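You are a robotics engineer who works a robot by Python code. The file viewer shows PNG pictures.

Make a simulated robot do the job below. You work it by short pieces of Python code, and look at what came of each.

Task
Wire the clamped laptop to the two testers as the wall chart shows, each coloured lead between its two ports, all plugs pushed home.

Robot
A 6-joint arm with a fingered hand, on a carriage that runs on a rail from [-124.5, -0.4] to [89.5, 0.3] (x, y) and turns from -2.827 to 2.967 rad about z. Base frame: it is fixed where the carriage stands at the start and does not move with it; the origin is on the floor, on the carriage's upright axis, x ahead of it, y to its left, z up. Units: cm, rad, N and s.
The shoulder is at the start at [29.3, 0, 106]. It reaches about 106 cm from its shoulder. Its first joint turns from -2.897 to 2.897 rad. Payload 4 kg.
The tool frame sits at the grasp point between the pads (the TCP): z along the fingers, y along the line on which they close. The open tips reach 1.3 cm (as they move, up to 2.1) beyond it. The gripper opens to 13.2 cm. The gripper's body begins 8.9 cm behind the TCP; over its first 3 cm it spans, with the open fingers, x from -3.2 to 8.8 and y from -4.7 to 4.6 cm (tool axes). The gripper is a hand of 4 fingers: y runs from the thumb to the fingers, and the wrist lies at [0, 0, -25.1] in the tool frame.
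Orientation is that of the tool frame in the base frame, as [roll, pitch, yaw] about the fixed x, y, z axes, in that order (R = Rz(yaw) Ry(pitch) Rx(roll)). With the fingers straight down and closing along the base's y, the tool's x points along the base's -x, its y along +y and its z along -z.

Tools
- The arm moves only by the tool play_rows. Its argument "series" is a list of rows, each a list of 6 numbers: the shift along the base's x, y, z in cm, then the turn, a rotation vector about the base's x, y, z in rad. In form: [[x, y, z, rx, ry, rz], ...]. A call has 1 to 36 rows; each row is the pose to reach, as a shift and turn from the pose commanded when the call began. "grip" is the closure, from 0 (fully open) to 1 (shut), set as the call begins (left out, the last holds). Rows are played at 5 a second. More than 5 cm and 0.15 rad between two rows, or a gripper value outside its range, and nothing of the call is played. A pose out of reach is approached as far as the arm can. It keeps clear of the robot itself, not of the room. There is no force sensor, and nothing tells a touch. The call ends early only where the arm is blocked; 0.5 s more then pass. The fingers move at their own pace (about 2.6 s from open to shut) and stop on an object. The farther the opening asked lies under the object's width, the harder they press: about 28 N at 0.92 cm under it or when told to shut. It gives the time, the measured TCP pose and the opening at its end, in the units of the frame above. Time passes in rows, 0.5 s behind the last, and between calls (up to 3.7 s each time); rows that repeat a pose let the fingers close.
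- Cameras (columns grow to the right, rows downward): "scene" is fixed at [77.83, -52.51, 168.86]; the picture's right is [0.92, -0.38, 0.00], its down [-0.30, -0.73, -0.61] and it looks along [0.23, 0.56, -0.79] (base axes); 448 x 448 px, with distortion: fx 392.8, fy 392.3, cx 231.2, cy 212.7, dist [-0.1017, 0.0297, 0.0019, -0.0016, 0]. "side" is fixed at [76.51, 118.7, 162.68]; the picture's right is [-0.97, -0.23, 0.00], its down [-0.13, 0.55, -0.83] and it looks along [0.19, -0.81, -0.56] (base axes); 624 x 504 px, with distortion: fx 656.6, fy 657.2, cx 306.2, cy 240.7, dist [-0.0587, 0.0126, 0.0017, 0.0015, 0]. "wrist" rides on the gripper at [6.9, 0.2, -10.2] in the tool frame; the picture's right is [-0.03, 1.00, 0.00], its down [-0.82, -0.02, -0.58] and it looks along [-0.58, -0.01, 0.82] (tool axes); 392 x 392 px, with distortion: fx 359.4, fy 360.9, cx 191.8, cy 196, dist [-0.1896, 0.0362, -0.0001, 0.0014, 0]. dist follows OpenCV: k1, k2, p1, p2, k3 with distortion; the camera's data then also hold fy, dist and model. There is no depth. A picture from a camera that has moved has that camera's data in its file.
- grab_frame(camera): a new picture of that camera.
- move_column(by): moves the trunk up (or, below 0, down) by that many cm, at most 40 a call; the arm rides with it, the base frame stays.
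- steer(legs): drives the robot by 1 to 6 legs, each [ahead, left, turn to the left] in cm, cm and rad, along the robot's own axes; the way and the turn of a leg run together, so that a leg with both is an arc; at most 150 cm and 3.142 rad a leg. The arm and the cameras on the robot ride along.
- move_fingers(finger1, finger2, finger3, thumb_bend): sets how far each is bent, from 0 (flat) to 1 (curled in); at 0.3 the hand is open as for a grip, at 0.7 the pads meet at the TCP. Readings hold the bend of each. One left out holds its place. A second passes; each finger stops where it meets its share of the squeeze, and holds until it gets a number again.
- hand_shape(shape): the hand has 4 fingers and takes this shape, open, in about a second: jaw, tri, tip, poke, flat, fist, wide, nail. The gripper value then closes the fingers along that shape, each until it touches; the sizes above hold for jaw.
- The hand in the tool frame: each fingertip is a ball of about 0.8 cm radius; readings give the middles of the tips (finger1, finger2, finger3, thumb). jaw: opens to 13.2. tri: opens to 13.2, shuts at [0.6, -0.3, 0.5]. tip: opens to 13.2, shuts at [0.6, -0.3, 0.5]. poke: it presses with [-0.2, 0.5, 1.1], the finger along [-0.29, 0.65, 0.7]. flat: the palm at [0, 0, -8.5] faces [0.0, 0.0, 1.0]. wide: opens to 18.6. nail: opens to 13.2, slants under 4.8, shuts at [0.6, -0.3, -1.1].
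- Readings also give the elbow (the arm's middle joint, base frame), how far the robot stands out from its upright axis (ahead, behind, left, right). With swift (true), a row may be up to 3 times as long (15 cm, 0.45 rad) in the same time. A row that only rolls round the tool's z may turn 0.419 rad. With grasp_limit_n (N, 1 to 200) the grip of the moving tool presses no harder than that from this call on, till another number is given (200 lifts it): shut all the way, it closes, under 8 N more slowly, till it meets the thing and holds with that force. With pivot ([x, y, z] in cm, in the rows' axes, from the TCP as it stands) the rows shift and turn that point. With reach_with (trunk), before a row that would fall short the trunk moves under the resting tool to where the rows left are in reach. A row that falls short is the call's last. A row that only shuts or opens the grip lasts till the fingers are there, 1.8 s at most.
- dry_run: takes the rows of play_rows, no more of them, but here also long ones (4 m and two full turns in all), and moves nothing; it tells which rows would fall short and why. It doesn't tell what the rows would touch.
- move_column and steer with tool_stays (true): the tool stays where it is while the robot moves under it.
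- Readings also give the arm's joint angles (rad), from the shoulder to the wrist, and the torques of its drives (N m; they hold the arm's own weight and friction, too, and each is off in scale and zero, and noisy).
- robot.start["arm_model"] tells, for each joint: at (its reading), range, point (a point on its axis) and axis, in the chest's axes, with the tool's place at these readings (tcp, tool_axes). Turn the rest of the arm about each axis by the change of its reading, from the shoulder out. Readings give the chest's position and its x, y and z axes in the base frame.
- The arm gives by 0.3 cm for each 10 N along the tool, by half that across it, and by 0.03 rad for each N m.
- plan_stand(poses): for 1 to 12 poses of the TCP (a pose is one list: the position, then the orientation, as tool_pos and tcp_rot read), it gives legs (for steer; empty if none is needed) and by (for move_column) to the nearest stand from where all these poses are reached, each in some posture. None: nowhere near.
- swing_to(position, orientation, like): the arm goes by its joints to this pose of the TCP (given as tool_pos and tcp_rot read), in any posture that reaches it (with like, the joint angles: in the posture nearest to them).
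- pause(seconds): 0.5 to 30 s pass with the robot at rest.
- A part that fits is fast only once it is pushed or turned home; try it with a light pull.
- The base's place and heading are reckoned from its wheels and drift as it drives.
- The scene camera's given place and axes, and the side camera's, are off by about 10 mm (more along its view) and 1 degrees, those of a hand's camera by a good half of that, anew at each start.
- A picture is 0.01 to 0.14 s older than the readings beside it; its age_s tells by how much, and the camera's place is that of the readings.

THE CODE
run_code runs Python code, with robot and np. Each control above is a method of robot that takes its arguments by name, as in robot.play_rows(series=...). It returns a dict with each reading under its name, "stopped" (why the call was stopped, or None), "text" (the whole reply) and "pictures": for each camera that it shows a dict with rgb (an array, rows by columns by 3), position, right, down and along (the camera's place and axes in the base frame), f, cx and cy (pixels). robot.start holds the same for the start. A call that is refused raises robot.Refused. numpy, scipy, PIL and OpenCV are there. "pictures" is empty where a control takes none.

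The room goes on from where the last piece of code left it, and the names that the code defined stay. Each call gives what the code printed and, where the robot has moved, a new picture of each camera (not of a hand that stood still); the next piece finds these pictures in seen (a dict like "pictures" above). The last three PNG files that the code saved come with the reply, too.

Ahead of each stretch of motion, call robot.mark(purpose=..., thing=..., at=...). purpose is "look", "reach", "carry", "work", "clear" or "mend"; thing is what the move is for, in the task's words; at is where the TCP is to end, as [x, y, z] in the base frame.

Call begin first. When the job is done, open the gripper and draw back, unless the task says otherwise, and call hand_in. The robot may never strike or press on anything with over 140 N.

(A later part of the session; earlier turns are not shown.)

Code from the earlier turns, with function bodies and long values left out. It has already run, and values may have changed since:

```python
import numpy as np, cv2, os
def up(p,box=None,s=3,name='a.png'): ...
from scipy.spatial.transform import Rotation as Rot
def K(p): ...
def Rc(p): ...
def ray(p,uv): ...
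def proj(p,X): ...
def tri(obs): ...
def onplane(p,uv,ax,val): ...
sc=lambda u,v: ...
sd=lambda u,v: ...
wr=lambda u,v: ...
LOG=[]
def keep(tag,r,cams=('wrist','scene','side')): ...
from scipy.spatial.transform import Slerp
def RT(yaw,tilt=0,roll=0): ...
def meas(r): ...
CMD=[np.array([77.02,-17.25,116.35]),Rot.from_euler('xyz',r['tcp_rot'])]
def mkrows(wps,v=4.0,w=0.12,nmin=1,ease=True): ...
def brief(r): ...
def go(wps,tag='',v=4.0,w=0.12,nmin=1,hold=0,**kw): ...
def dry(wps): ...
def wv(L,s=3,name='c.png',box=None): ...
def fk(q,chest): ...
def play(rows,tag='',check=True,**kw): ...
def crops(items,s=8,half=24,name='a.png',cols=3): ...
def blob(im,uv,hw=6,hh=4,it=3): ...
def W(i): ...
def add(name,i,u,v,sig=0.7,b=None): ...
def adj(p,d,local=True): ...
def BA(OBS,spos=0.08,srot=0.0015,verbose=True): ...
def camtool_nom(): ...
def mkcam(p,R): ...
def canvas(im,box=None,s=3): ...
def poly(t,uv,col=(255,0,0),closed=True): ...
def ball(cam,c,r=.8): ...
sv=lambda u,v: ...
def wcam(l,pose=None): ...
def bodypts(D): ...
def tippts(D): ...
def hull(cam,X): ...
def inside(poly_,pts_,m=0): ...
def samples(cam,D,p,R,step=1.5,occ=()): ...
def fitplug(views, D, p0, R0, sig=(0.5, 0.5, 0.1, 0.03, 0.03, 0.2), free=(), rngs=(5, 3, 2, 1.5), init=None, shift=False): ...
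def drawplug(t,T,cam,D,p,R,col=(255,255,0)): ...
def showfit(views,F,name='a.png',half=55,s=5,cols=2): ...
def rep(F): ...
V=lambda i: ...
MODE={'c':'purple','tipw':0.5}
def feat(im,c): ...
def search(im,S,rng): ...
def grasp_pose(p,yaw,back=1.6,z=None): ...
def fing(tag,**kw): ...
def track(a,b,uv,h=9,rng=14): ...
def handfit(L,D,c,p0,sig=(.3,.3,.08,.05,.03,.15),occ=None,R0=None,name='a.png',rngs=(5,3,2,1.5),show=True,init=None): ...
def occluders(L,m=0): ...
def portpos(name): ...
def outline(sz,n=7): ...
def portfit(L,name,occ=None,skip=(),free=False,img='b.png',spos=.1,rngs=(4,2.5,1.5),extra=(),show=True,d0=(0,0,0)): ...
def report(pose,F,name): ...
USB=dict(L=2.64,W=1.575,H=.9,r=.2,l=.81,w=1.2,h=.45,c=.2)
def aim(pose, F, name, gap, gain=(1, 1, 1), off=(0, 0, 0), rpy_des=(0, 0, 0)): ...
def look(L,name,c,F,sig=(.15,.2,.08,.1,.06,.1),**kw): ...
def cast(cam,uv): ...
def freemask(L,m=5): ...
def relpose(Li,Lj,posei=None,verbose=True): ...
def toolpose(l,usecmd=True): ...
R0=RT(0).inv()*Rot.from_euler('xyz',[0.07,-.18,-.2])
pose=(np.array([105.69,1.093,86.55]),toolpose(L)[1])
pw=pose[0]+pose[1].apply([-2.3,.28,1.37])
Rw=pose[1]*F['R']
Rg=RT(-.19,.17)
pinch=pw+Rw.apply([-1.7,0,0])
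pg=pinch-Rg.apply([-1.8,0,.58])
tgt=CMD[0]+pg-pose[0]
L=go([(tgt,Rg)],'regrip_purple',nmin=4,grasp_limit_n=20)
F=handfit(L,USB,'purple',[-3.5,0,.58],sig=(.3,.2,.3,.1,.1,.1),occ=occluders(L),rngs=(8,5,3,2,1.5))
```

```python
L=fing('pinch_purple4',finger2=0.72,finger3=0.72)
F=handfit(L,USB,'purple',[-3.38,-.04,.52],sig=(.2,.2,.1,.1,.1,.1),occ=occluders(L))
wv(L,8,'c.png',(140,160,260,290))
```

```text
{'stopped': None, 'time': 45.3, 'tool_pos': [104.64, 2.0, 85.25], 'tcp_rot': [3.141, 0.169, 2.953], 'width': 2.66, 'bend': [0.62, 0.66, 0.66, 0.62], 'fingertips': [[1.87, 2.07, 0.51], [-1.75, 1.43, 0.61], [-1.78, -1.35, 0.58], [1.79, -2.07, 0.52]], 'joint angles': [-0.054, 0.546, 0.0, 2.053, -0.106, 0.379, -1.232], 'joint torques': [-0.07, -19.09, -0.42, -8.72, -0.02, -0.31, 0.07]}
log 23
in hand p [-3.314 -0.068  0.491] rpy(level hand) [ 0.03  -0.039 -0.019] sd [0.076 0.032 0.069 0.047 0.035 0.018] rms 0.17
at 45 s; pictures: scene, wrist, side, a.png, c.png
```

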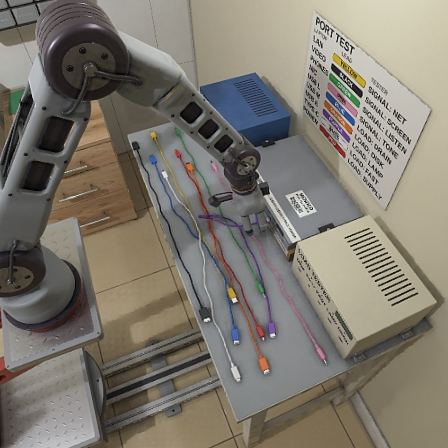

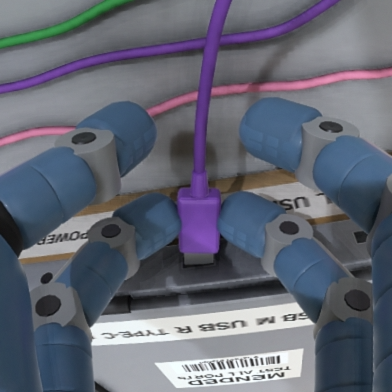

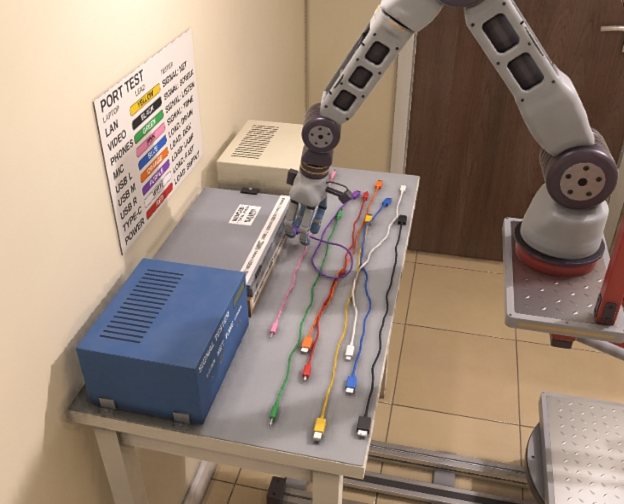

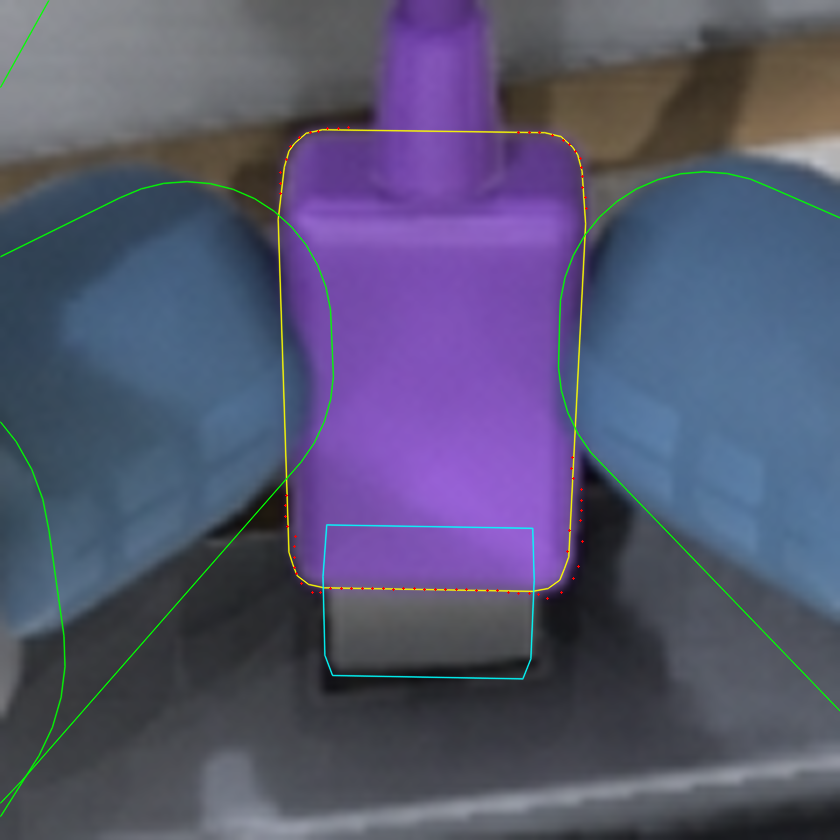

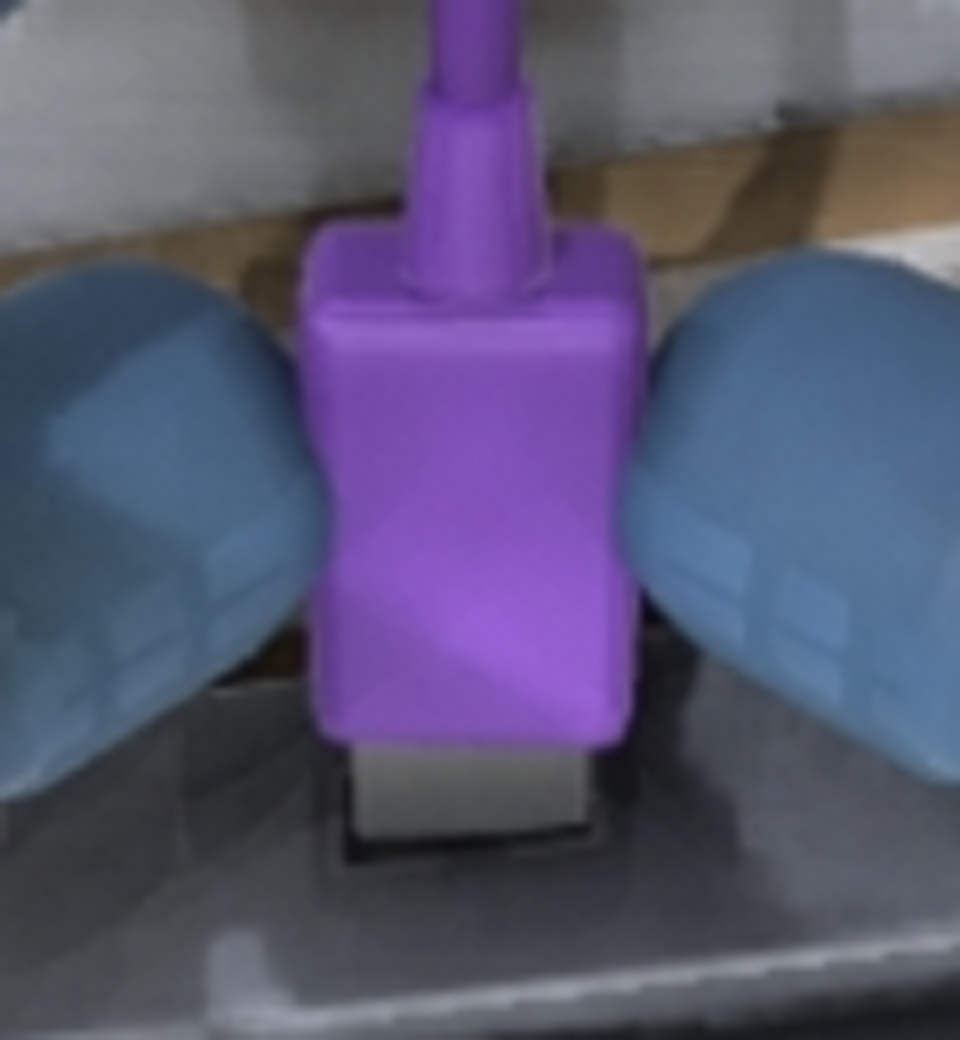

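```python
tipT=np.array([-3.36-.81,-.06,.52]);Rd=RT(.012,-.015,-.015)
tipw=CMD[0]+CMD[1].apply(tipT)
def about(tipw,Rn): return (tipw-Rn.apply(tipT),Rn)
sl=Slerp([0,1],Rot.concatenate([CMD[1],Rd]))
wps=[about(tipw+[-.03,0,0],sl(t)) for t in (.25,.5,.75,1)]+[about(tipw+[d,0,0],Rd) for d in (.1,.3)]
rows=[np.r_[p-CMD[0],(R*CMD[1].inv()).as_rotvec()] for p,R in wps]
robot.mark(purpose='work',thing='purple plug into laptop USB R',at=wps[-1][0].tolist())
L=play(rows,'in5_purple')
ref16=(np.array([104.23,1.056,86.23]),toolpose(LOG[16])[1])
pose=relpose(LOG[16],L,ref16)
F=handfit(L,USB,'purple',F['p'],sig=(.2,.2,.1,.1,.1,.1),occ=occluders(L),R0=F['R']);report(pose,F,'USBR')
wv(L,8,'c.png',(140,160,260,290))
```

```text
{'stopped': None, 'time': 46.9, 'tool_pos': [104.74, 1.17, 86.0], 'tcp_rot': [-3.133, -0.017, -3.127], 'width': 2.66, 'bend': [0.62, 0.66, 0.66, 0.62], 'fingertips': [[1.87, 2.07, 0.51], [-1.75, 1.43, 0.61], [-1.78, -1.35, 0.58], [1.79, -2.07, 0.52]], 'joint angles': [-0.024, 0.599, 0.0, 1.899, -0.014, 0.661, -1.552], 'joint torques': [-0.29, -20.5, -0.21, -12.12, 0.03, -0.86, 0.04]}
cmd [104.885   1.086  85.962] meas-cmd [-0.145  0.084  0.038] [0.006, 0.002, 0.003] log 24
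pic move [ 0.395  0.124 -0.318] [0.055 0.024 0.002] | read move [ 0.428  0.174 -0.326] [ 0.054  0.022 -0.001] n 1994 rms 0.52
in hand p [-3.268 -0.062  0.456] rpy(level hand) [ 0.038 -0.07  -0.021] sd [0.071 0.026 0.068 0.042 0.038 0.015] rms 0.13
tip - port [-0.036  0.024  0.199] plug rpy [ 0.029 -0.052 -0.002] body front - face -0.84
at 47 s; pictures: scene, wrist, side, a.png, c.png
```

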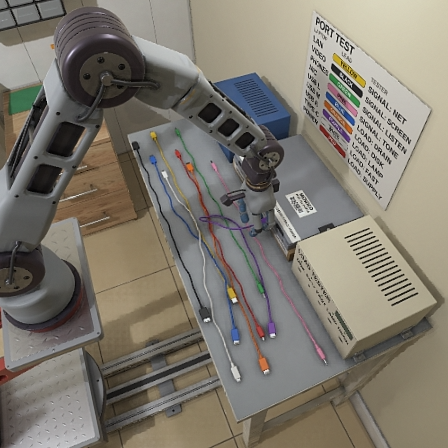

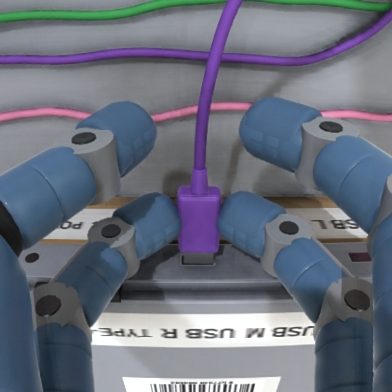

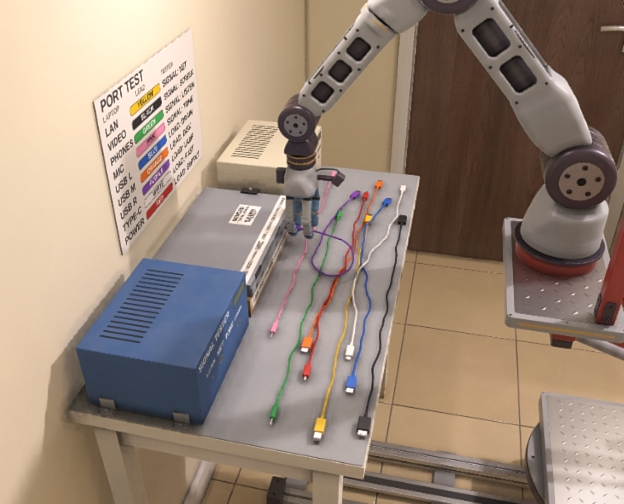

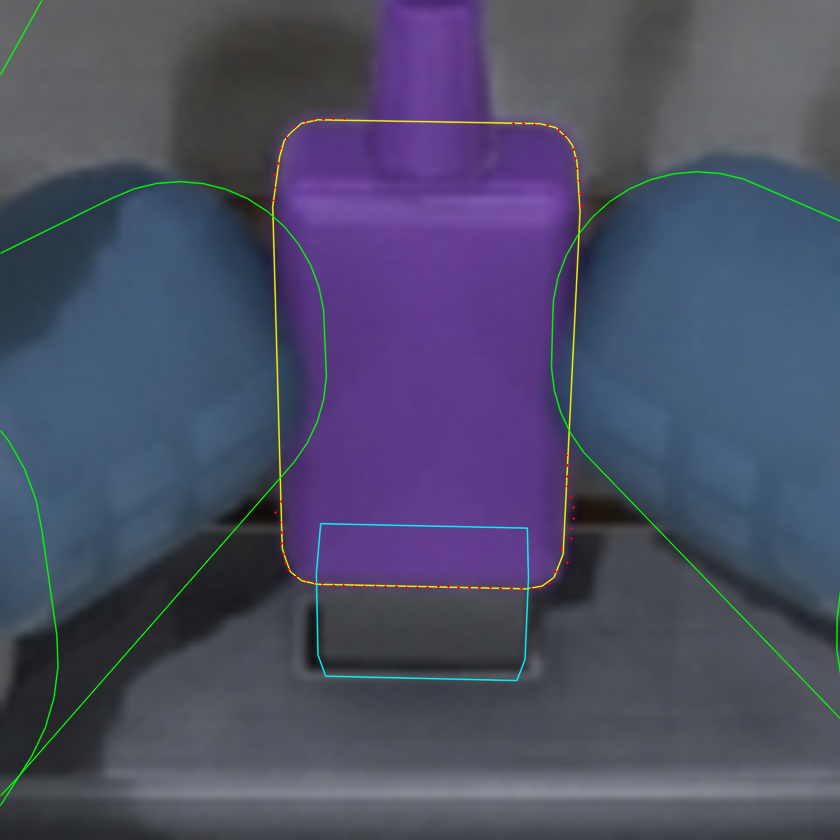

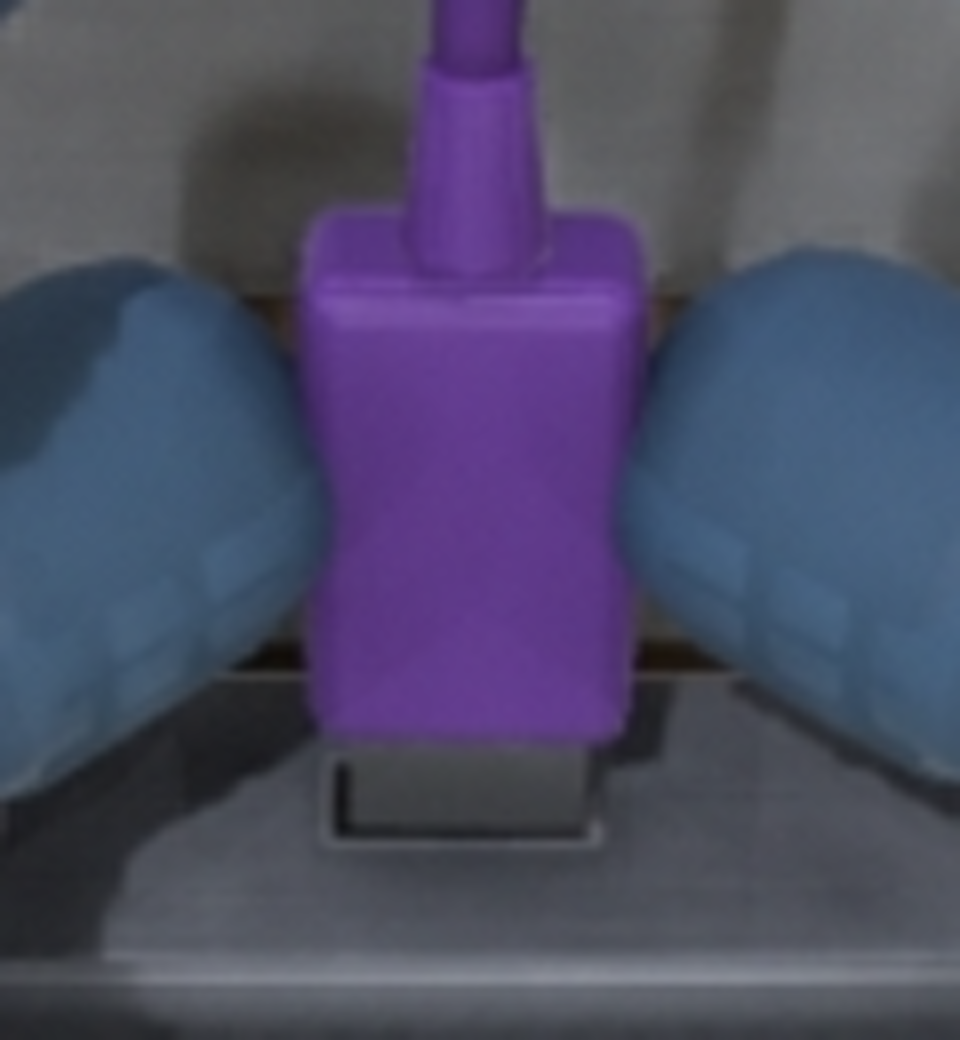

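```python
L=play([[.1,-.04,.05,0,0,0],[.22,-.04,.06,0,0,0],[.35,-.04,.06,0,0,0]],'in6_purple')
pose=relpose(LOG[16],L,ref16)
F=handfit(L,USB,'purple',F['p'],sig=(.2,.2,.1,.1,.1,.1),occ=occluders(L),R0=F['R']);report(pose,F,'USBR')
wv(L,8,'c.png',(140,160,260,290))
```

```text
{'stopped': None, 'time': 48.0, 'tool_pos': [105.03, 1.23, 86.06], 'tcp_rot': [-3.133, -0.017, -3.127], 'width': 2.66, 'bend': [0.62, 0.67, 0.66, 0.62], 'fingertips': [[1.87, 2.07, 0.51], [-1.76, 1.33, 0.61], [-1.83, -1.4, 0.55], [1.79, -2.07, 0.52]], 'joint angles': [-0.024, 0.604, 0.0, 1.887, -0.014, 0.67, -1.552], 'joint torques': [0.31, -21.06, 0.02, -11.89, 0.04, -0.94, -0.07]}
cmd [105.235   1.046  86.022] meas-cmd [-0.205  0.184  0.038] [0.006, 0.002, 0.003] log 25
pic move [ 0.768  0.136 -0.218] [ 0.053  0.024 -0.   ] | read move [ 0.746  0.193 -0.285] [ 0.054  0.024 -0.   ] n 1836 rms 0.54
in hand p [-2.928 -0.052  0.502] rpy(level hand) [ 0.027 -0.003 -0.011] sd [0.062 0.039 0.068 0.036 0.029 0.017] rms 0.21
tip - port [-0.003  0.036  0.205] plug rpy [0.016 0.015 0.005] body front - face -0.81
at 48 s; pictures: scene, wrist, side, a.png, c.png
```

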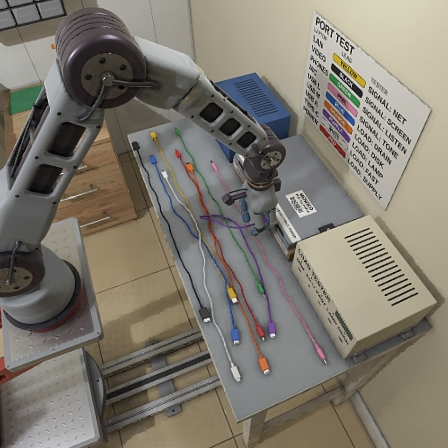

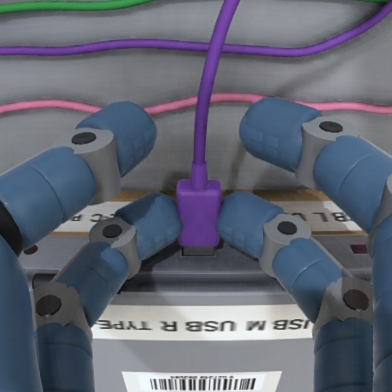

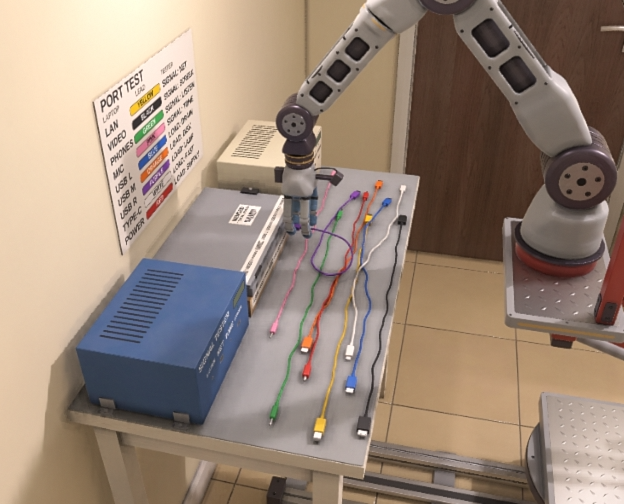

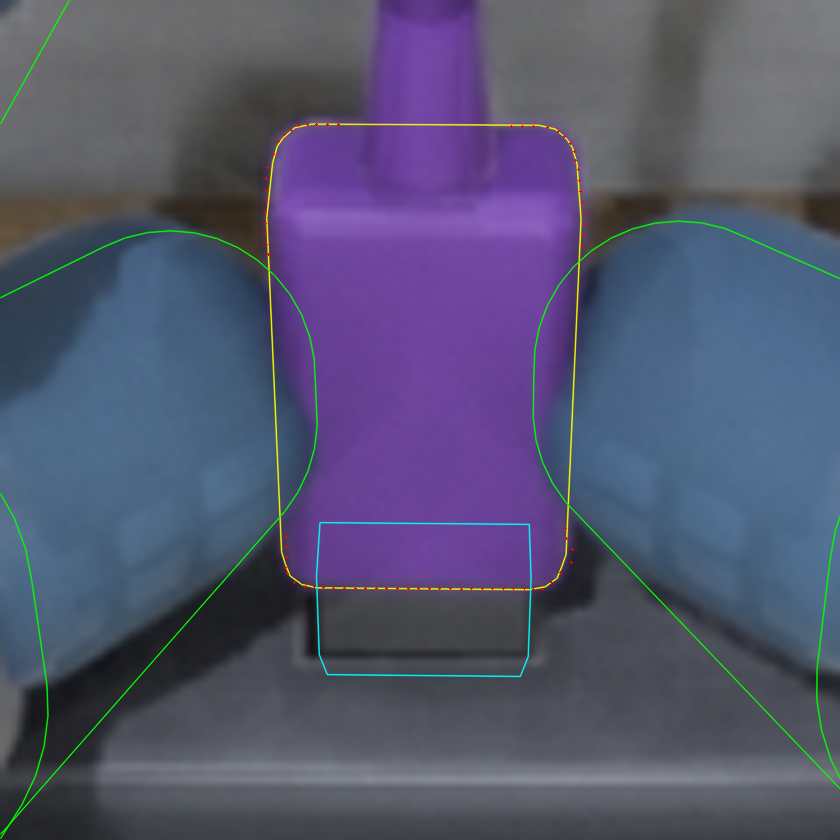

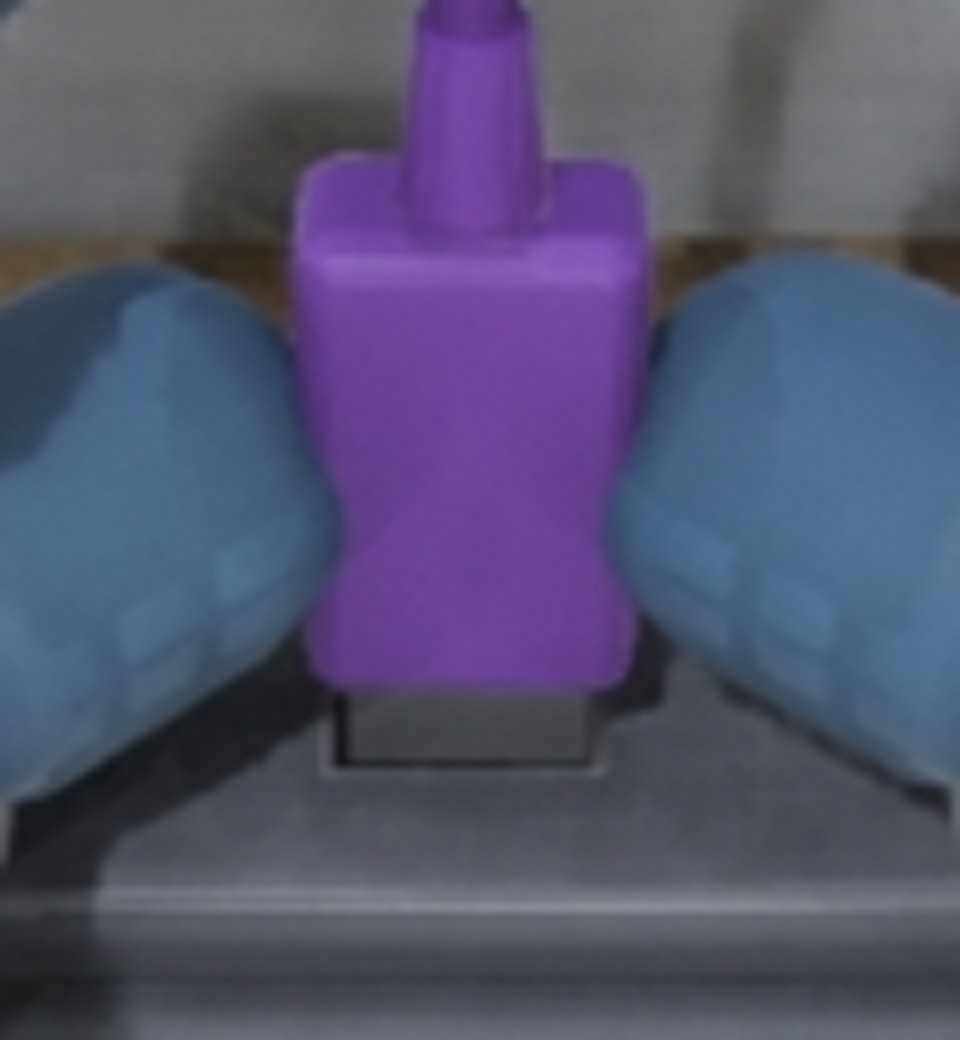

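```python
L=play([[0,0,-.03,0,0,0]]*4+[[.1,-.03,-.03,0,0,0],[.2,-.03,-.03,0,0,0],[.3,-.03,-.03,0,0,0]],'in7_purple',grip=1.0,grasp_limit_n=200)
pose=relpose(LOG[16],L,ref16)
wv(L,8,'c.png',(140,130,260,280))
up(L['p']['side'],(265,190,365,280),10,'a.png')
```

```text
{'stopped': None, 'time': 50.3, 'tool_pos': [105.18, 1.11, 85.92], 'tcp_rot': [-3.132, -0.02, -3.127], 'width': 0.0, 'bend': [0.7, 0.67, 0.68, 0.7], 'fingertips': [[1.79, 0.79, 0.59], [-1.76, 1.3, 0.48], [-1.78, -1.12, 0.58], [1.8, -0.6, 0.57]], 'joint angles': [-0.023, 0.607, 0.0, 1.88, -0.014, 0.672, -1.552], 'joint torques': [-0.4, -21.73, -0.06, -13.05, -0.01, -1.19, 0.02]}
cmd [105.535   1.016  85.992] meas-cmd [-0.355  0.094 -0.072] [0.005, 0.005, 0.003] log 26
pic move [ 0.878  0.04  -0.275] [0.053 0.026 0.002] | read move [ 0.96   0.126 -0.319] [ 0.054  0.025 -0.001] n 1728 rms 0.61
at 50 s; pictures: scene, wrist, side, c.png, a.png
```

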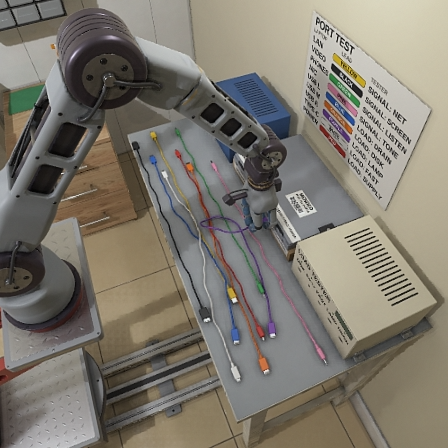

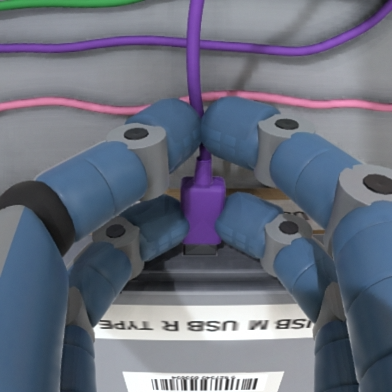

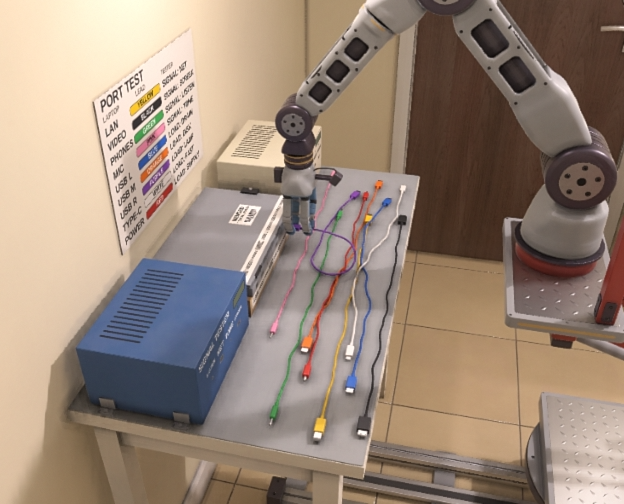

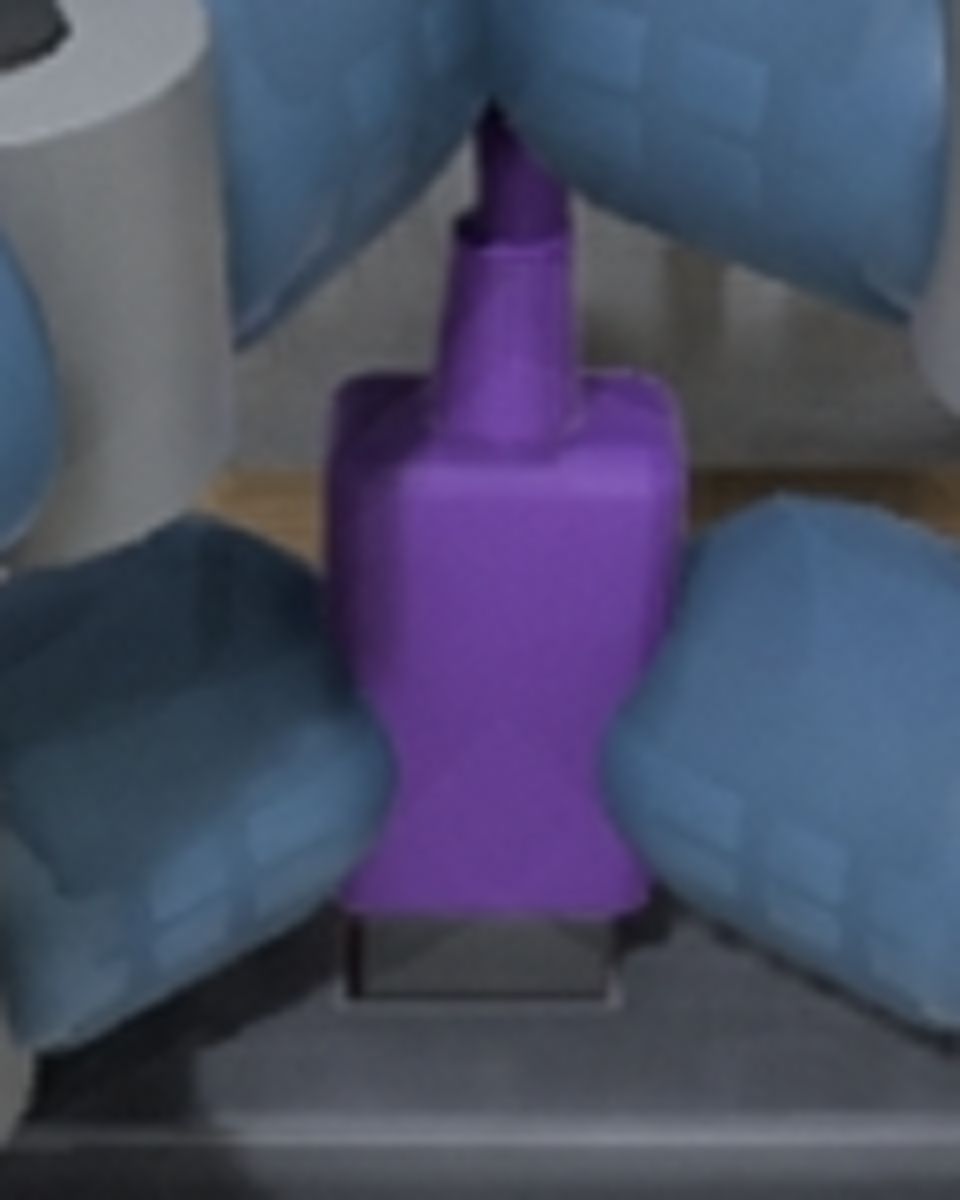

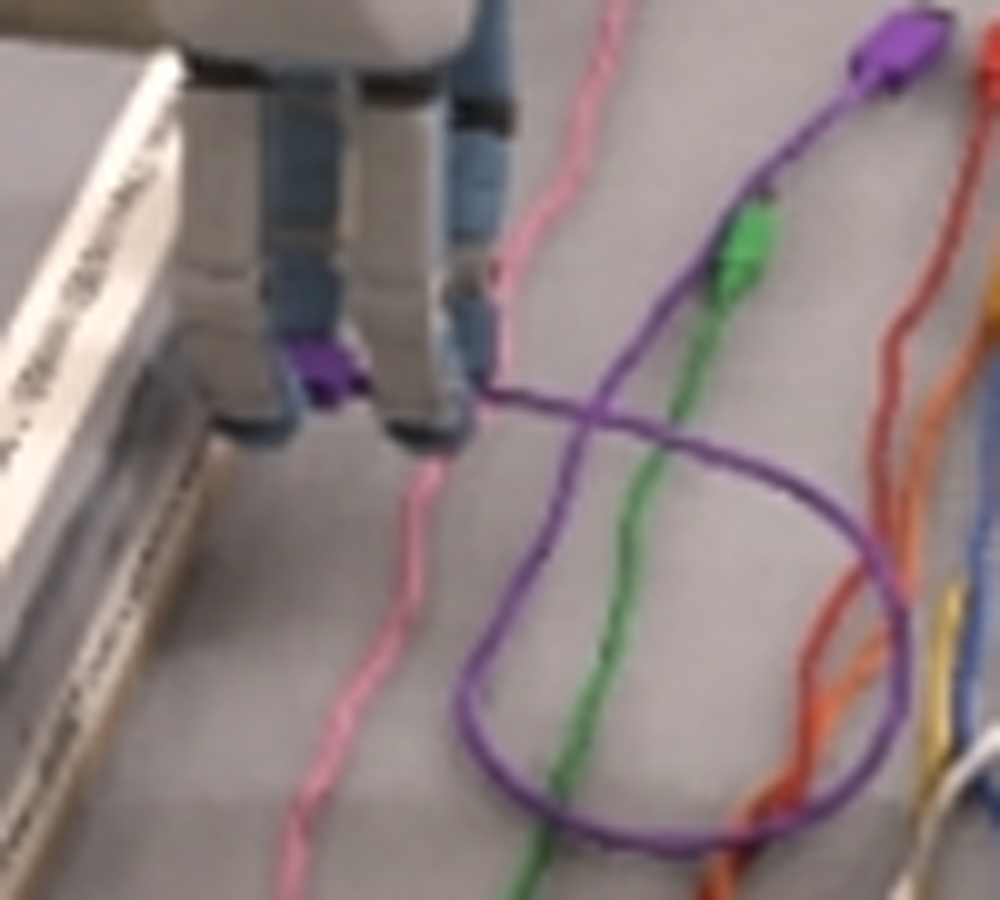

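```python
L=play([[.13,0,.02,0,0,0],[.27,0,.04,0,0,0],[.4,0,.05,0,0,0]],'in8_purple')
pose=relpose(LOG[16],L,ref16)
wv(L,8,'c.png',(140,130,260,280))
```

```text
{'stopped': None, 'time': 51.4, 'tool_pos': [105.49, 1.07, 85.96], 'tcp_rot': [-3.131, -0.02, -3.126], 'width': 0.0, 'bend': [0.7, 0.67, 0.69, 0.7], 'fingertips': [[1.79, 0.79, 0.59], [-1.76, 1.3, 0.48], [-1.78, -1.12, 0.58], [1.8, -0.6, 0.57]], 'joint angles': [-0.023, 0.613, 0.0, 1.869, -0.019, 0.679, -1.55], 'joint torques': [0.72, -21.8, -0.41, -17.48, -0.06, -2.06, 0.04]}
cmd [105.935   1.016  86.042] meas-cmd [-0.445  0.054 -0.082] [0.004, 0.005, 0.004] log 27
pic move [ 1.188 -0.009 -0.241] [0.051 0.027 0.003] | read move [ 1.247  0.07  -0.33 ] [ 0.052  0.025 -0.   ] n 1607 rms 0.62
at 53 s; pictures: scene, wrist, side, c.png
```

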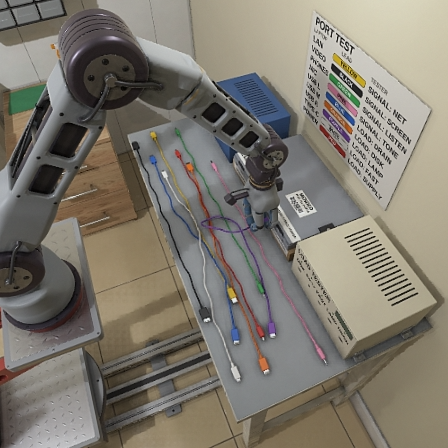

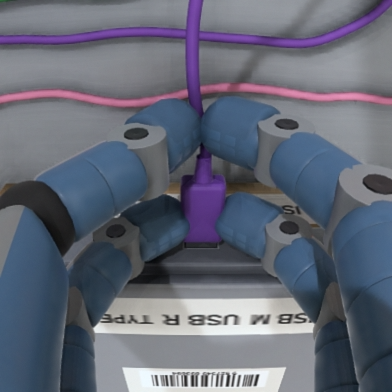

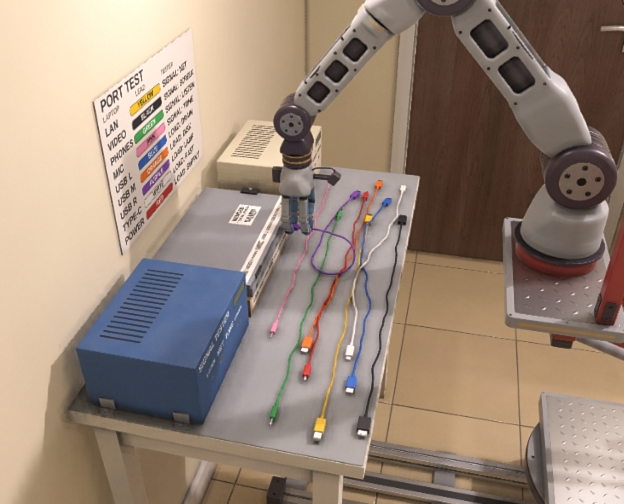

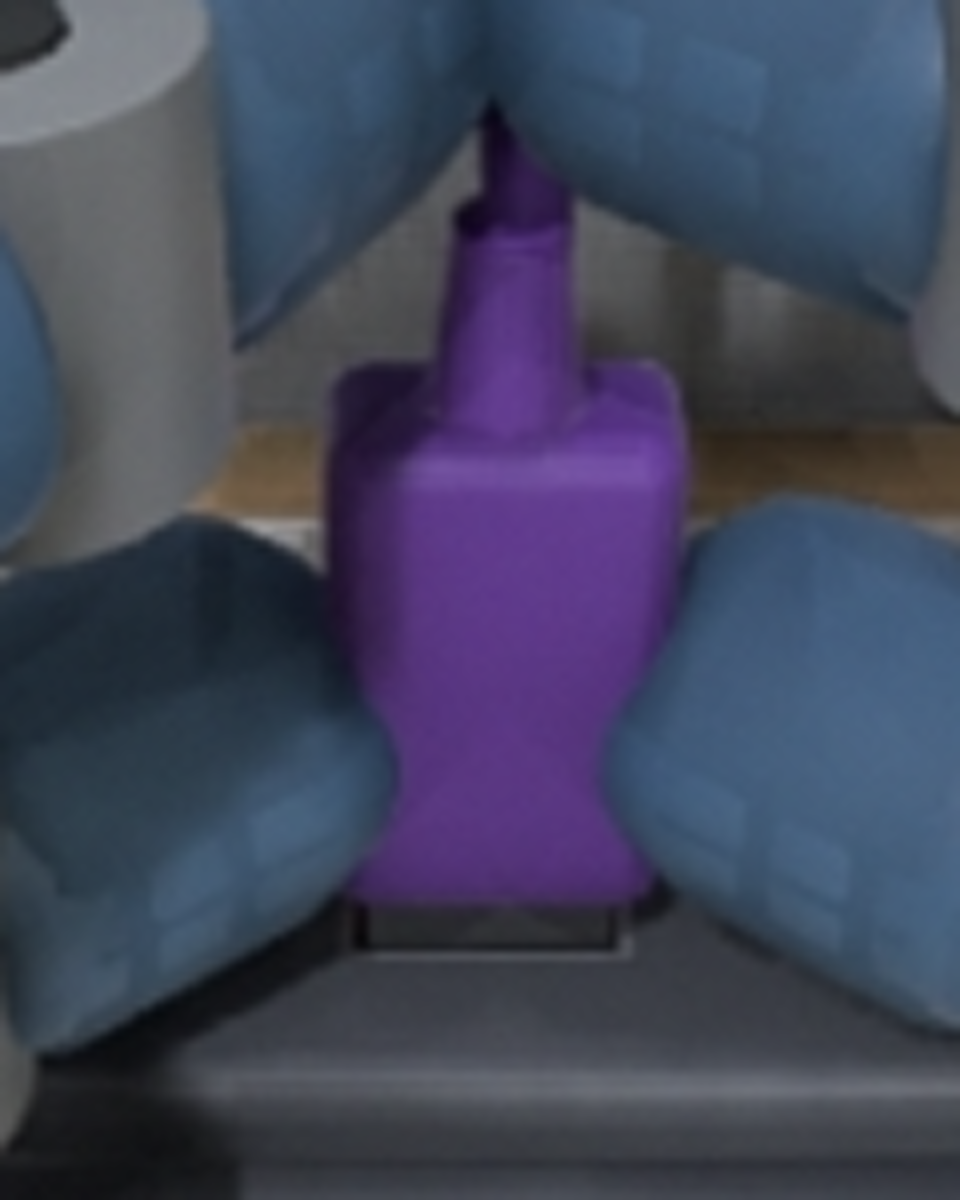

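```python
L=play([[.2,0,.01,0,0,0],[.4,0,.02,0,0,0],[.55,0,.03,0,0,0]],'in9_purple')
pose=relpose(LOG[16],L,ref16)
wv(L,8,'c.png',(140,130,260,280))
```

```text
{'stopped': None, 'time': 53.7, 'tool_pos': [105.98, 1.09, 86.0], 'tcp_rot': [-3.131, -0.021, -3.126], 'width': 0.0, 'bend': [0.7, 0.67, 0.69, 0.7], 'fingertips': [[1.79, 0.79, 0.59], [-1.76, 1.3, 0.48], [-1.78, -1.12, 0.58], [1.8, -0.6, 0.57]], 'joint angles': [-0.023, 0.621, 0.0, 1.854, -0.019, 0.689, -1.548], 'joint torques': [0.14, -22.78, -0.25, -18.99, -0.07, -2.64, 0.02]}
cmd [106.485   1.016  86.072] meas-cmd [-0.505  0.074 -0.072] [0.004, 0.006, 0.004] log 28
pic move [ 1.619 -0.005 -0.262] [0.05  0.027 0.003] | read move [ 1.66  0.07 -0.34] [ 0.051  0.027 -0.001] n 1458 rms 0.62
at 54 s; pictures: scene, wrist, side, c.png
```

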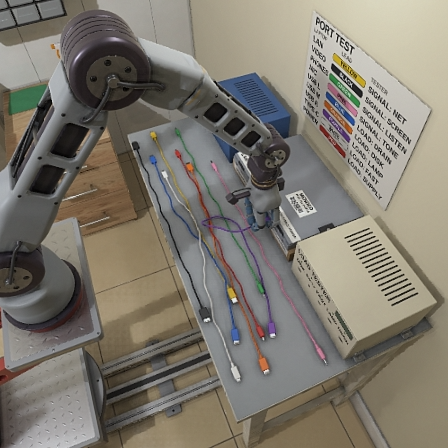

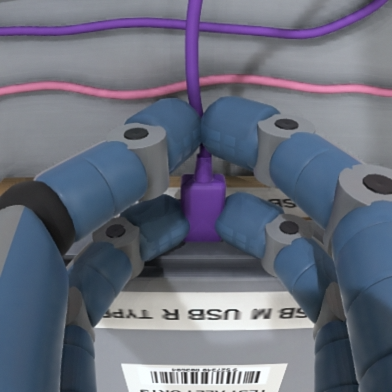

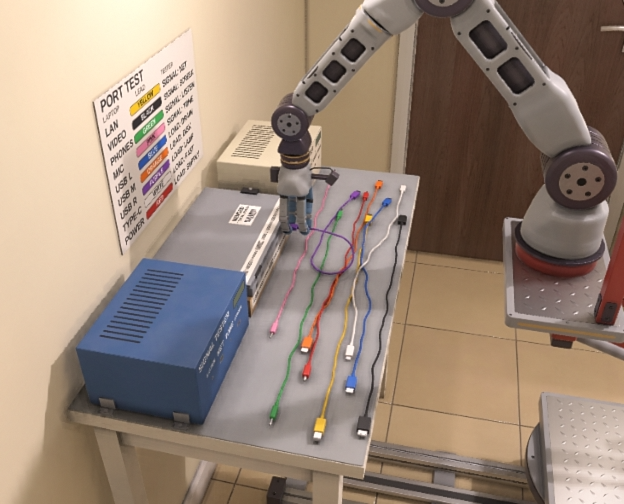

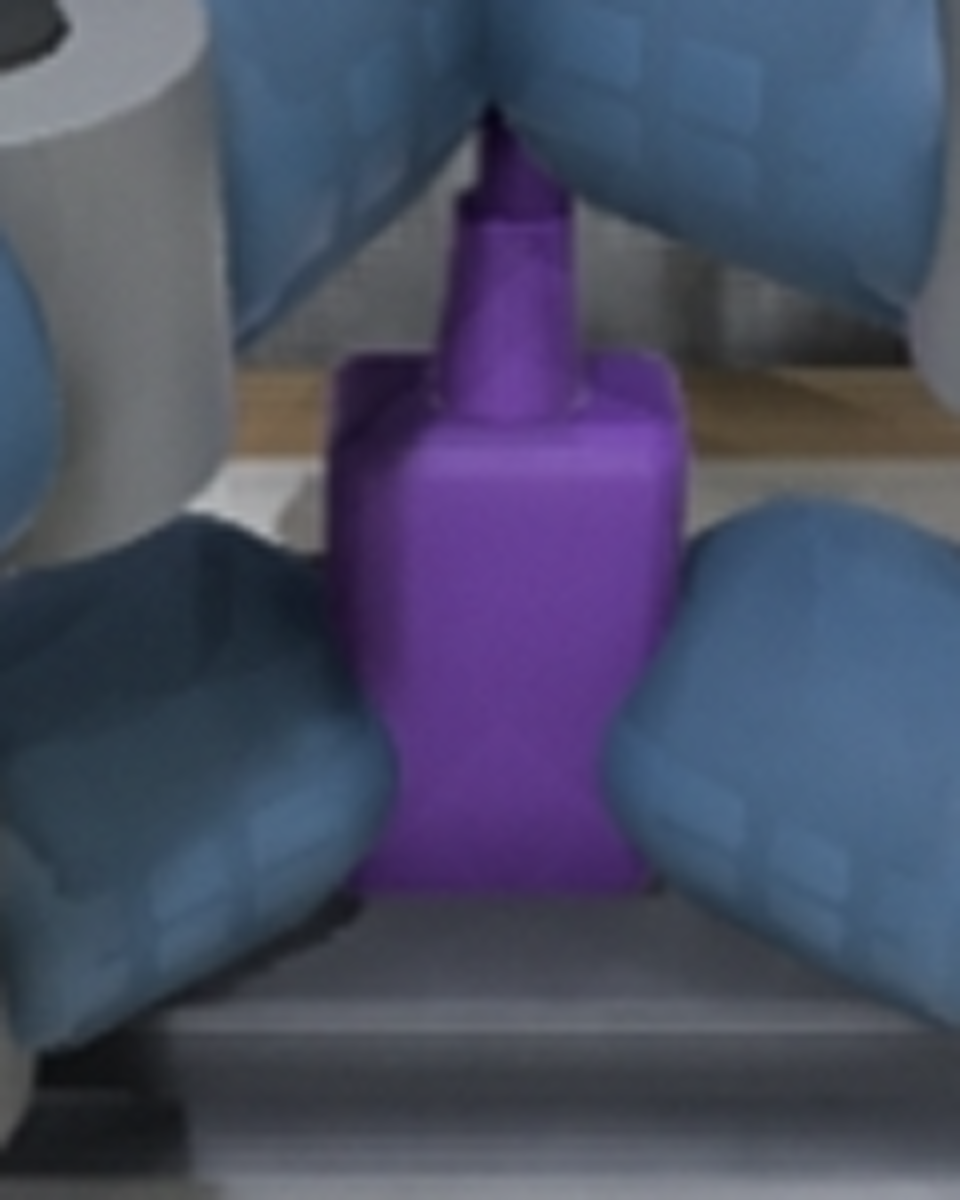

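```python
L=play([[.2,0,.0,0,0,0],[.4,0,.0,0,0,0]],'in10_purple')
pose=relpose(LOG[28],L)
wv(L,8,'c.png',(140,130,260,280))
for i in (26,27,28,29):
    g=W(i)['rgb'];f=feat(g,'purple')[:,198:208].mean(1);l=g.astype(float).mean(2)[:,198:208].mean(1)
    d=np.diff(f[225:255]);k=d.argmin();e=(np.arange(k-1,k+2)*d[k-1:k+2]).sum()/d[k-1:k+2].sum()+225.5
    print(i,'front edge %.2f'%e,'laptop edge',np.argmax(l[250:280])+250,np.round(l[236:275]).astype(int))
```

```text
{'stopped': None, 'time': 54.3, 'tool_pos': [106.04, 0.98, 85.95], 'tcp_rot': [-3.129, -0.028, -3.124], 'width': 0.0, 'bend': [0.7, 0.67, 0.69, 0.7], 'fingertips': [[1.79, 0.79, 0.59], [-1.76, 1.3, 0.48], [-1.78, -1.12, 0.58], [1.8, -0.6, 0.57]], 'joint angles': [-0.023, 0.625, 0.0, 1.845, -0.019, 0.696, -1.55], 'joint torques': [0.19, -23.42, -0.3, -23.36, 0.07, -4.12, 0.02]}
cmd [106.885   1.016  86.072] meas-cmd [-0.845 -0.036 -0.122] [0.002, 0.013, 0.006] log 29
pic move [ 0.069 -0.009 -0.018] [-0.001  0.004  0.   ] | read move [ 0.017 -0.02   0.04 ] [-0.001  0.005  0.002] n 2391 rms 0.31
26 front edge 243.62 laptop edge 272 [101 100 100 101 101 101  99  91  84  77  72  69  68  67  66  66  67  63  51  73  77  71  71  74  75  77  79  81  82  83  84  87  90 102 113 119 125 104  95]
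27 front edge 242.52 laptop edge 264 [ 86  85  83  81  79  73  67  53  48  49  50  46  36  80  62  62  63  64  65  67  69  71  74  76  78  79  86  91 104 102 104  93  82  76  70  64  62  61  59]
28 front edge 241.44 laptop edge 279 [ 75  73  71  69  66  65  63  62  63  65  67  68  69  70  73  75  78  81  87 100 103 102 106  85  82  76  72  65  61  61  61  59  62  67  72  78  90  94 105]
29 front edge 240.61 laptop edge 279 [ 70  68  66  63  59  59  60  62  64  65  66  67  68  69  70  72  77  84  97 103 103 102  90  81  76  69  66  61  58  57  56  58  62  66  71  77  89  93 100]
at 54 s; pictures: scene, wrist, side, c.png
```

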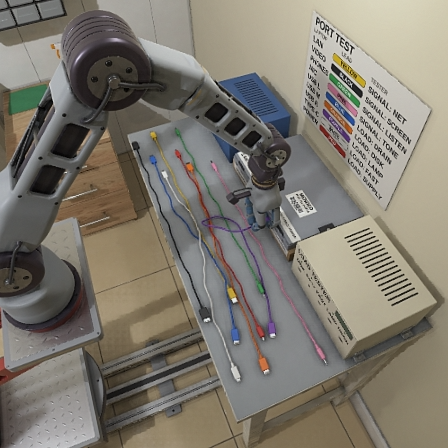

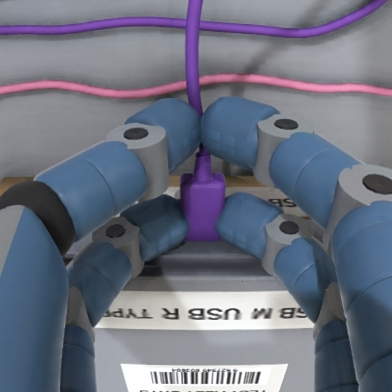

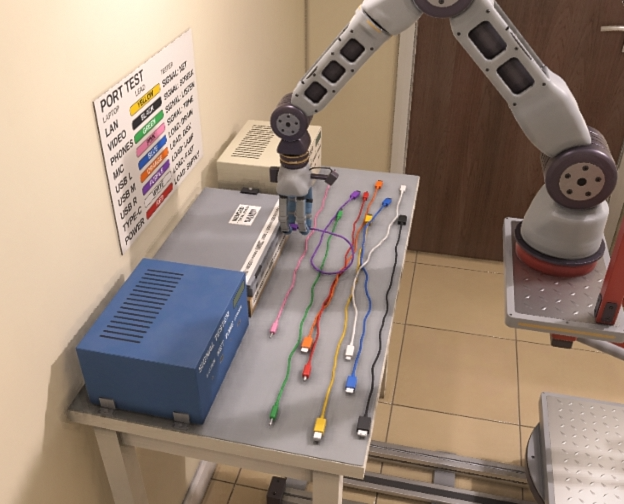

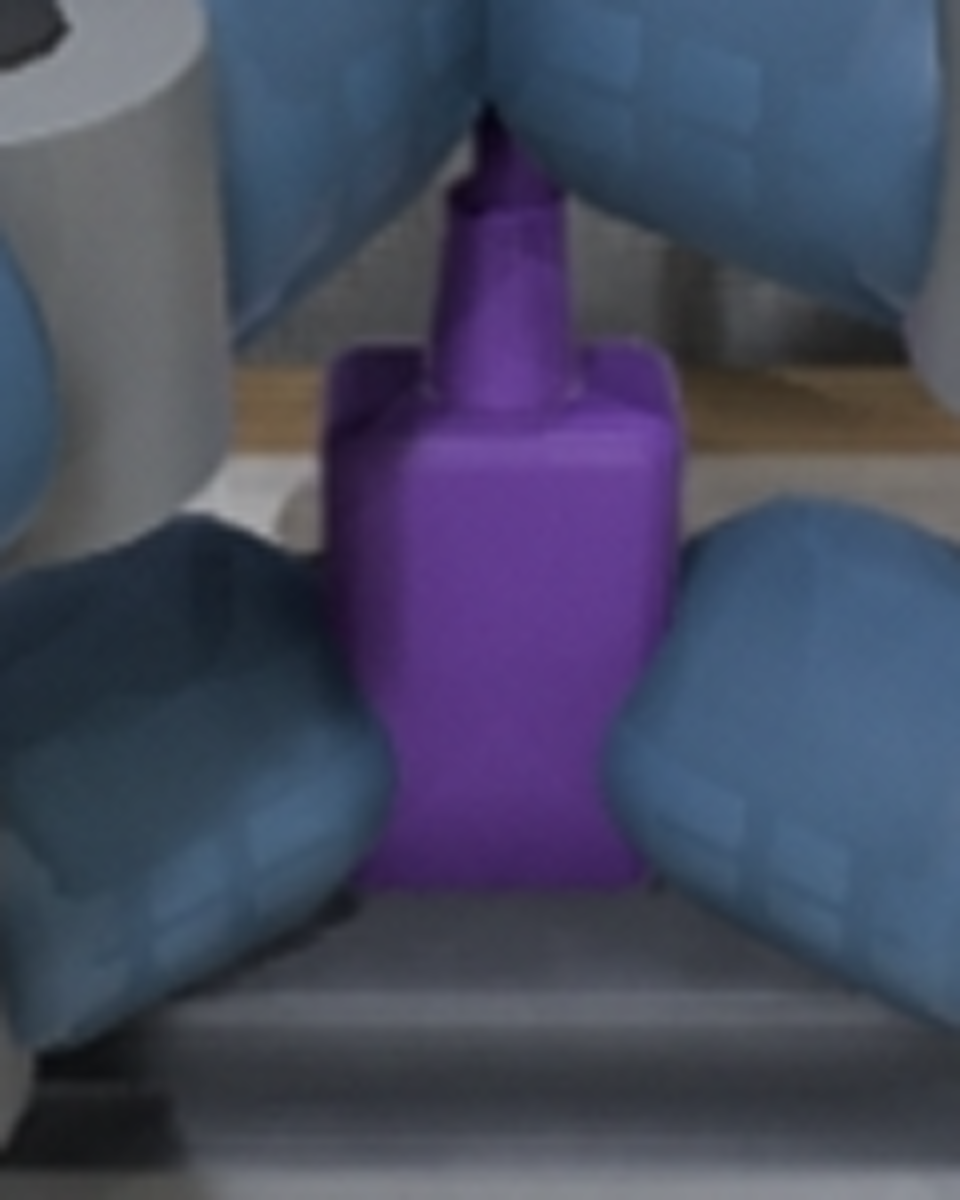

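```python
robot.mark(purpose='work',thing='light pull on the purple plug',at=[105.7,1.0,86.0])
L=play([[-.45,0,-.03,0,0,0],[-.85,0,-.06,0,0,0],[-1.15,0,-.06,0,0,0]],'pull_purple')
pose=relpose(LOG[28],L)
wv(L,8,'c.png',(140,130,260,280))
```

```text
{'stopped': None, 'time': 55.2, 'tool_pos': [105.92, 1.11, 85.97], 'tcp_rot': [-3.129, -0.011, -3.125], 'width': 0.0, 'bend': [0.7, 0.67, 0.68, 0.7], 'fingertips': [[1.79, 0.79, 0.59], [-1.76, 1.3, 0.48], [-1.78, -1.12, 0.58], [1.8, -0.6, 0.57]], 'joint angles': [-0.023, 0.613, 0.0, 1.866, -0.021, 0.674, -1.548], 'joint torques': [-1.38, -21.02, -0.15, -8.13, 0.14, 0.69, 0.04]}
cmd [105.735   1.016  86.012] meas-cmd [ 0.185  0.094 -0.042] [0.002, -0.004, 0.005] log 30
pic move [-0.072  0.009  0.019] [-0.    -0.008 -0.   ] | read move [-0.032 -0.044  0.119] [-0.001 -0.01   0.001] n 2435 rms 0.24
at 55 s; pictures: scene, wrist, side, c.png
```

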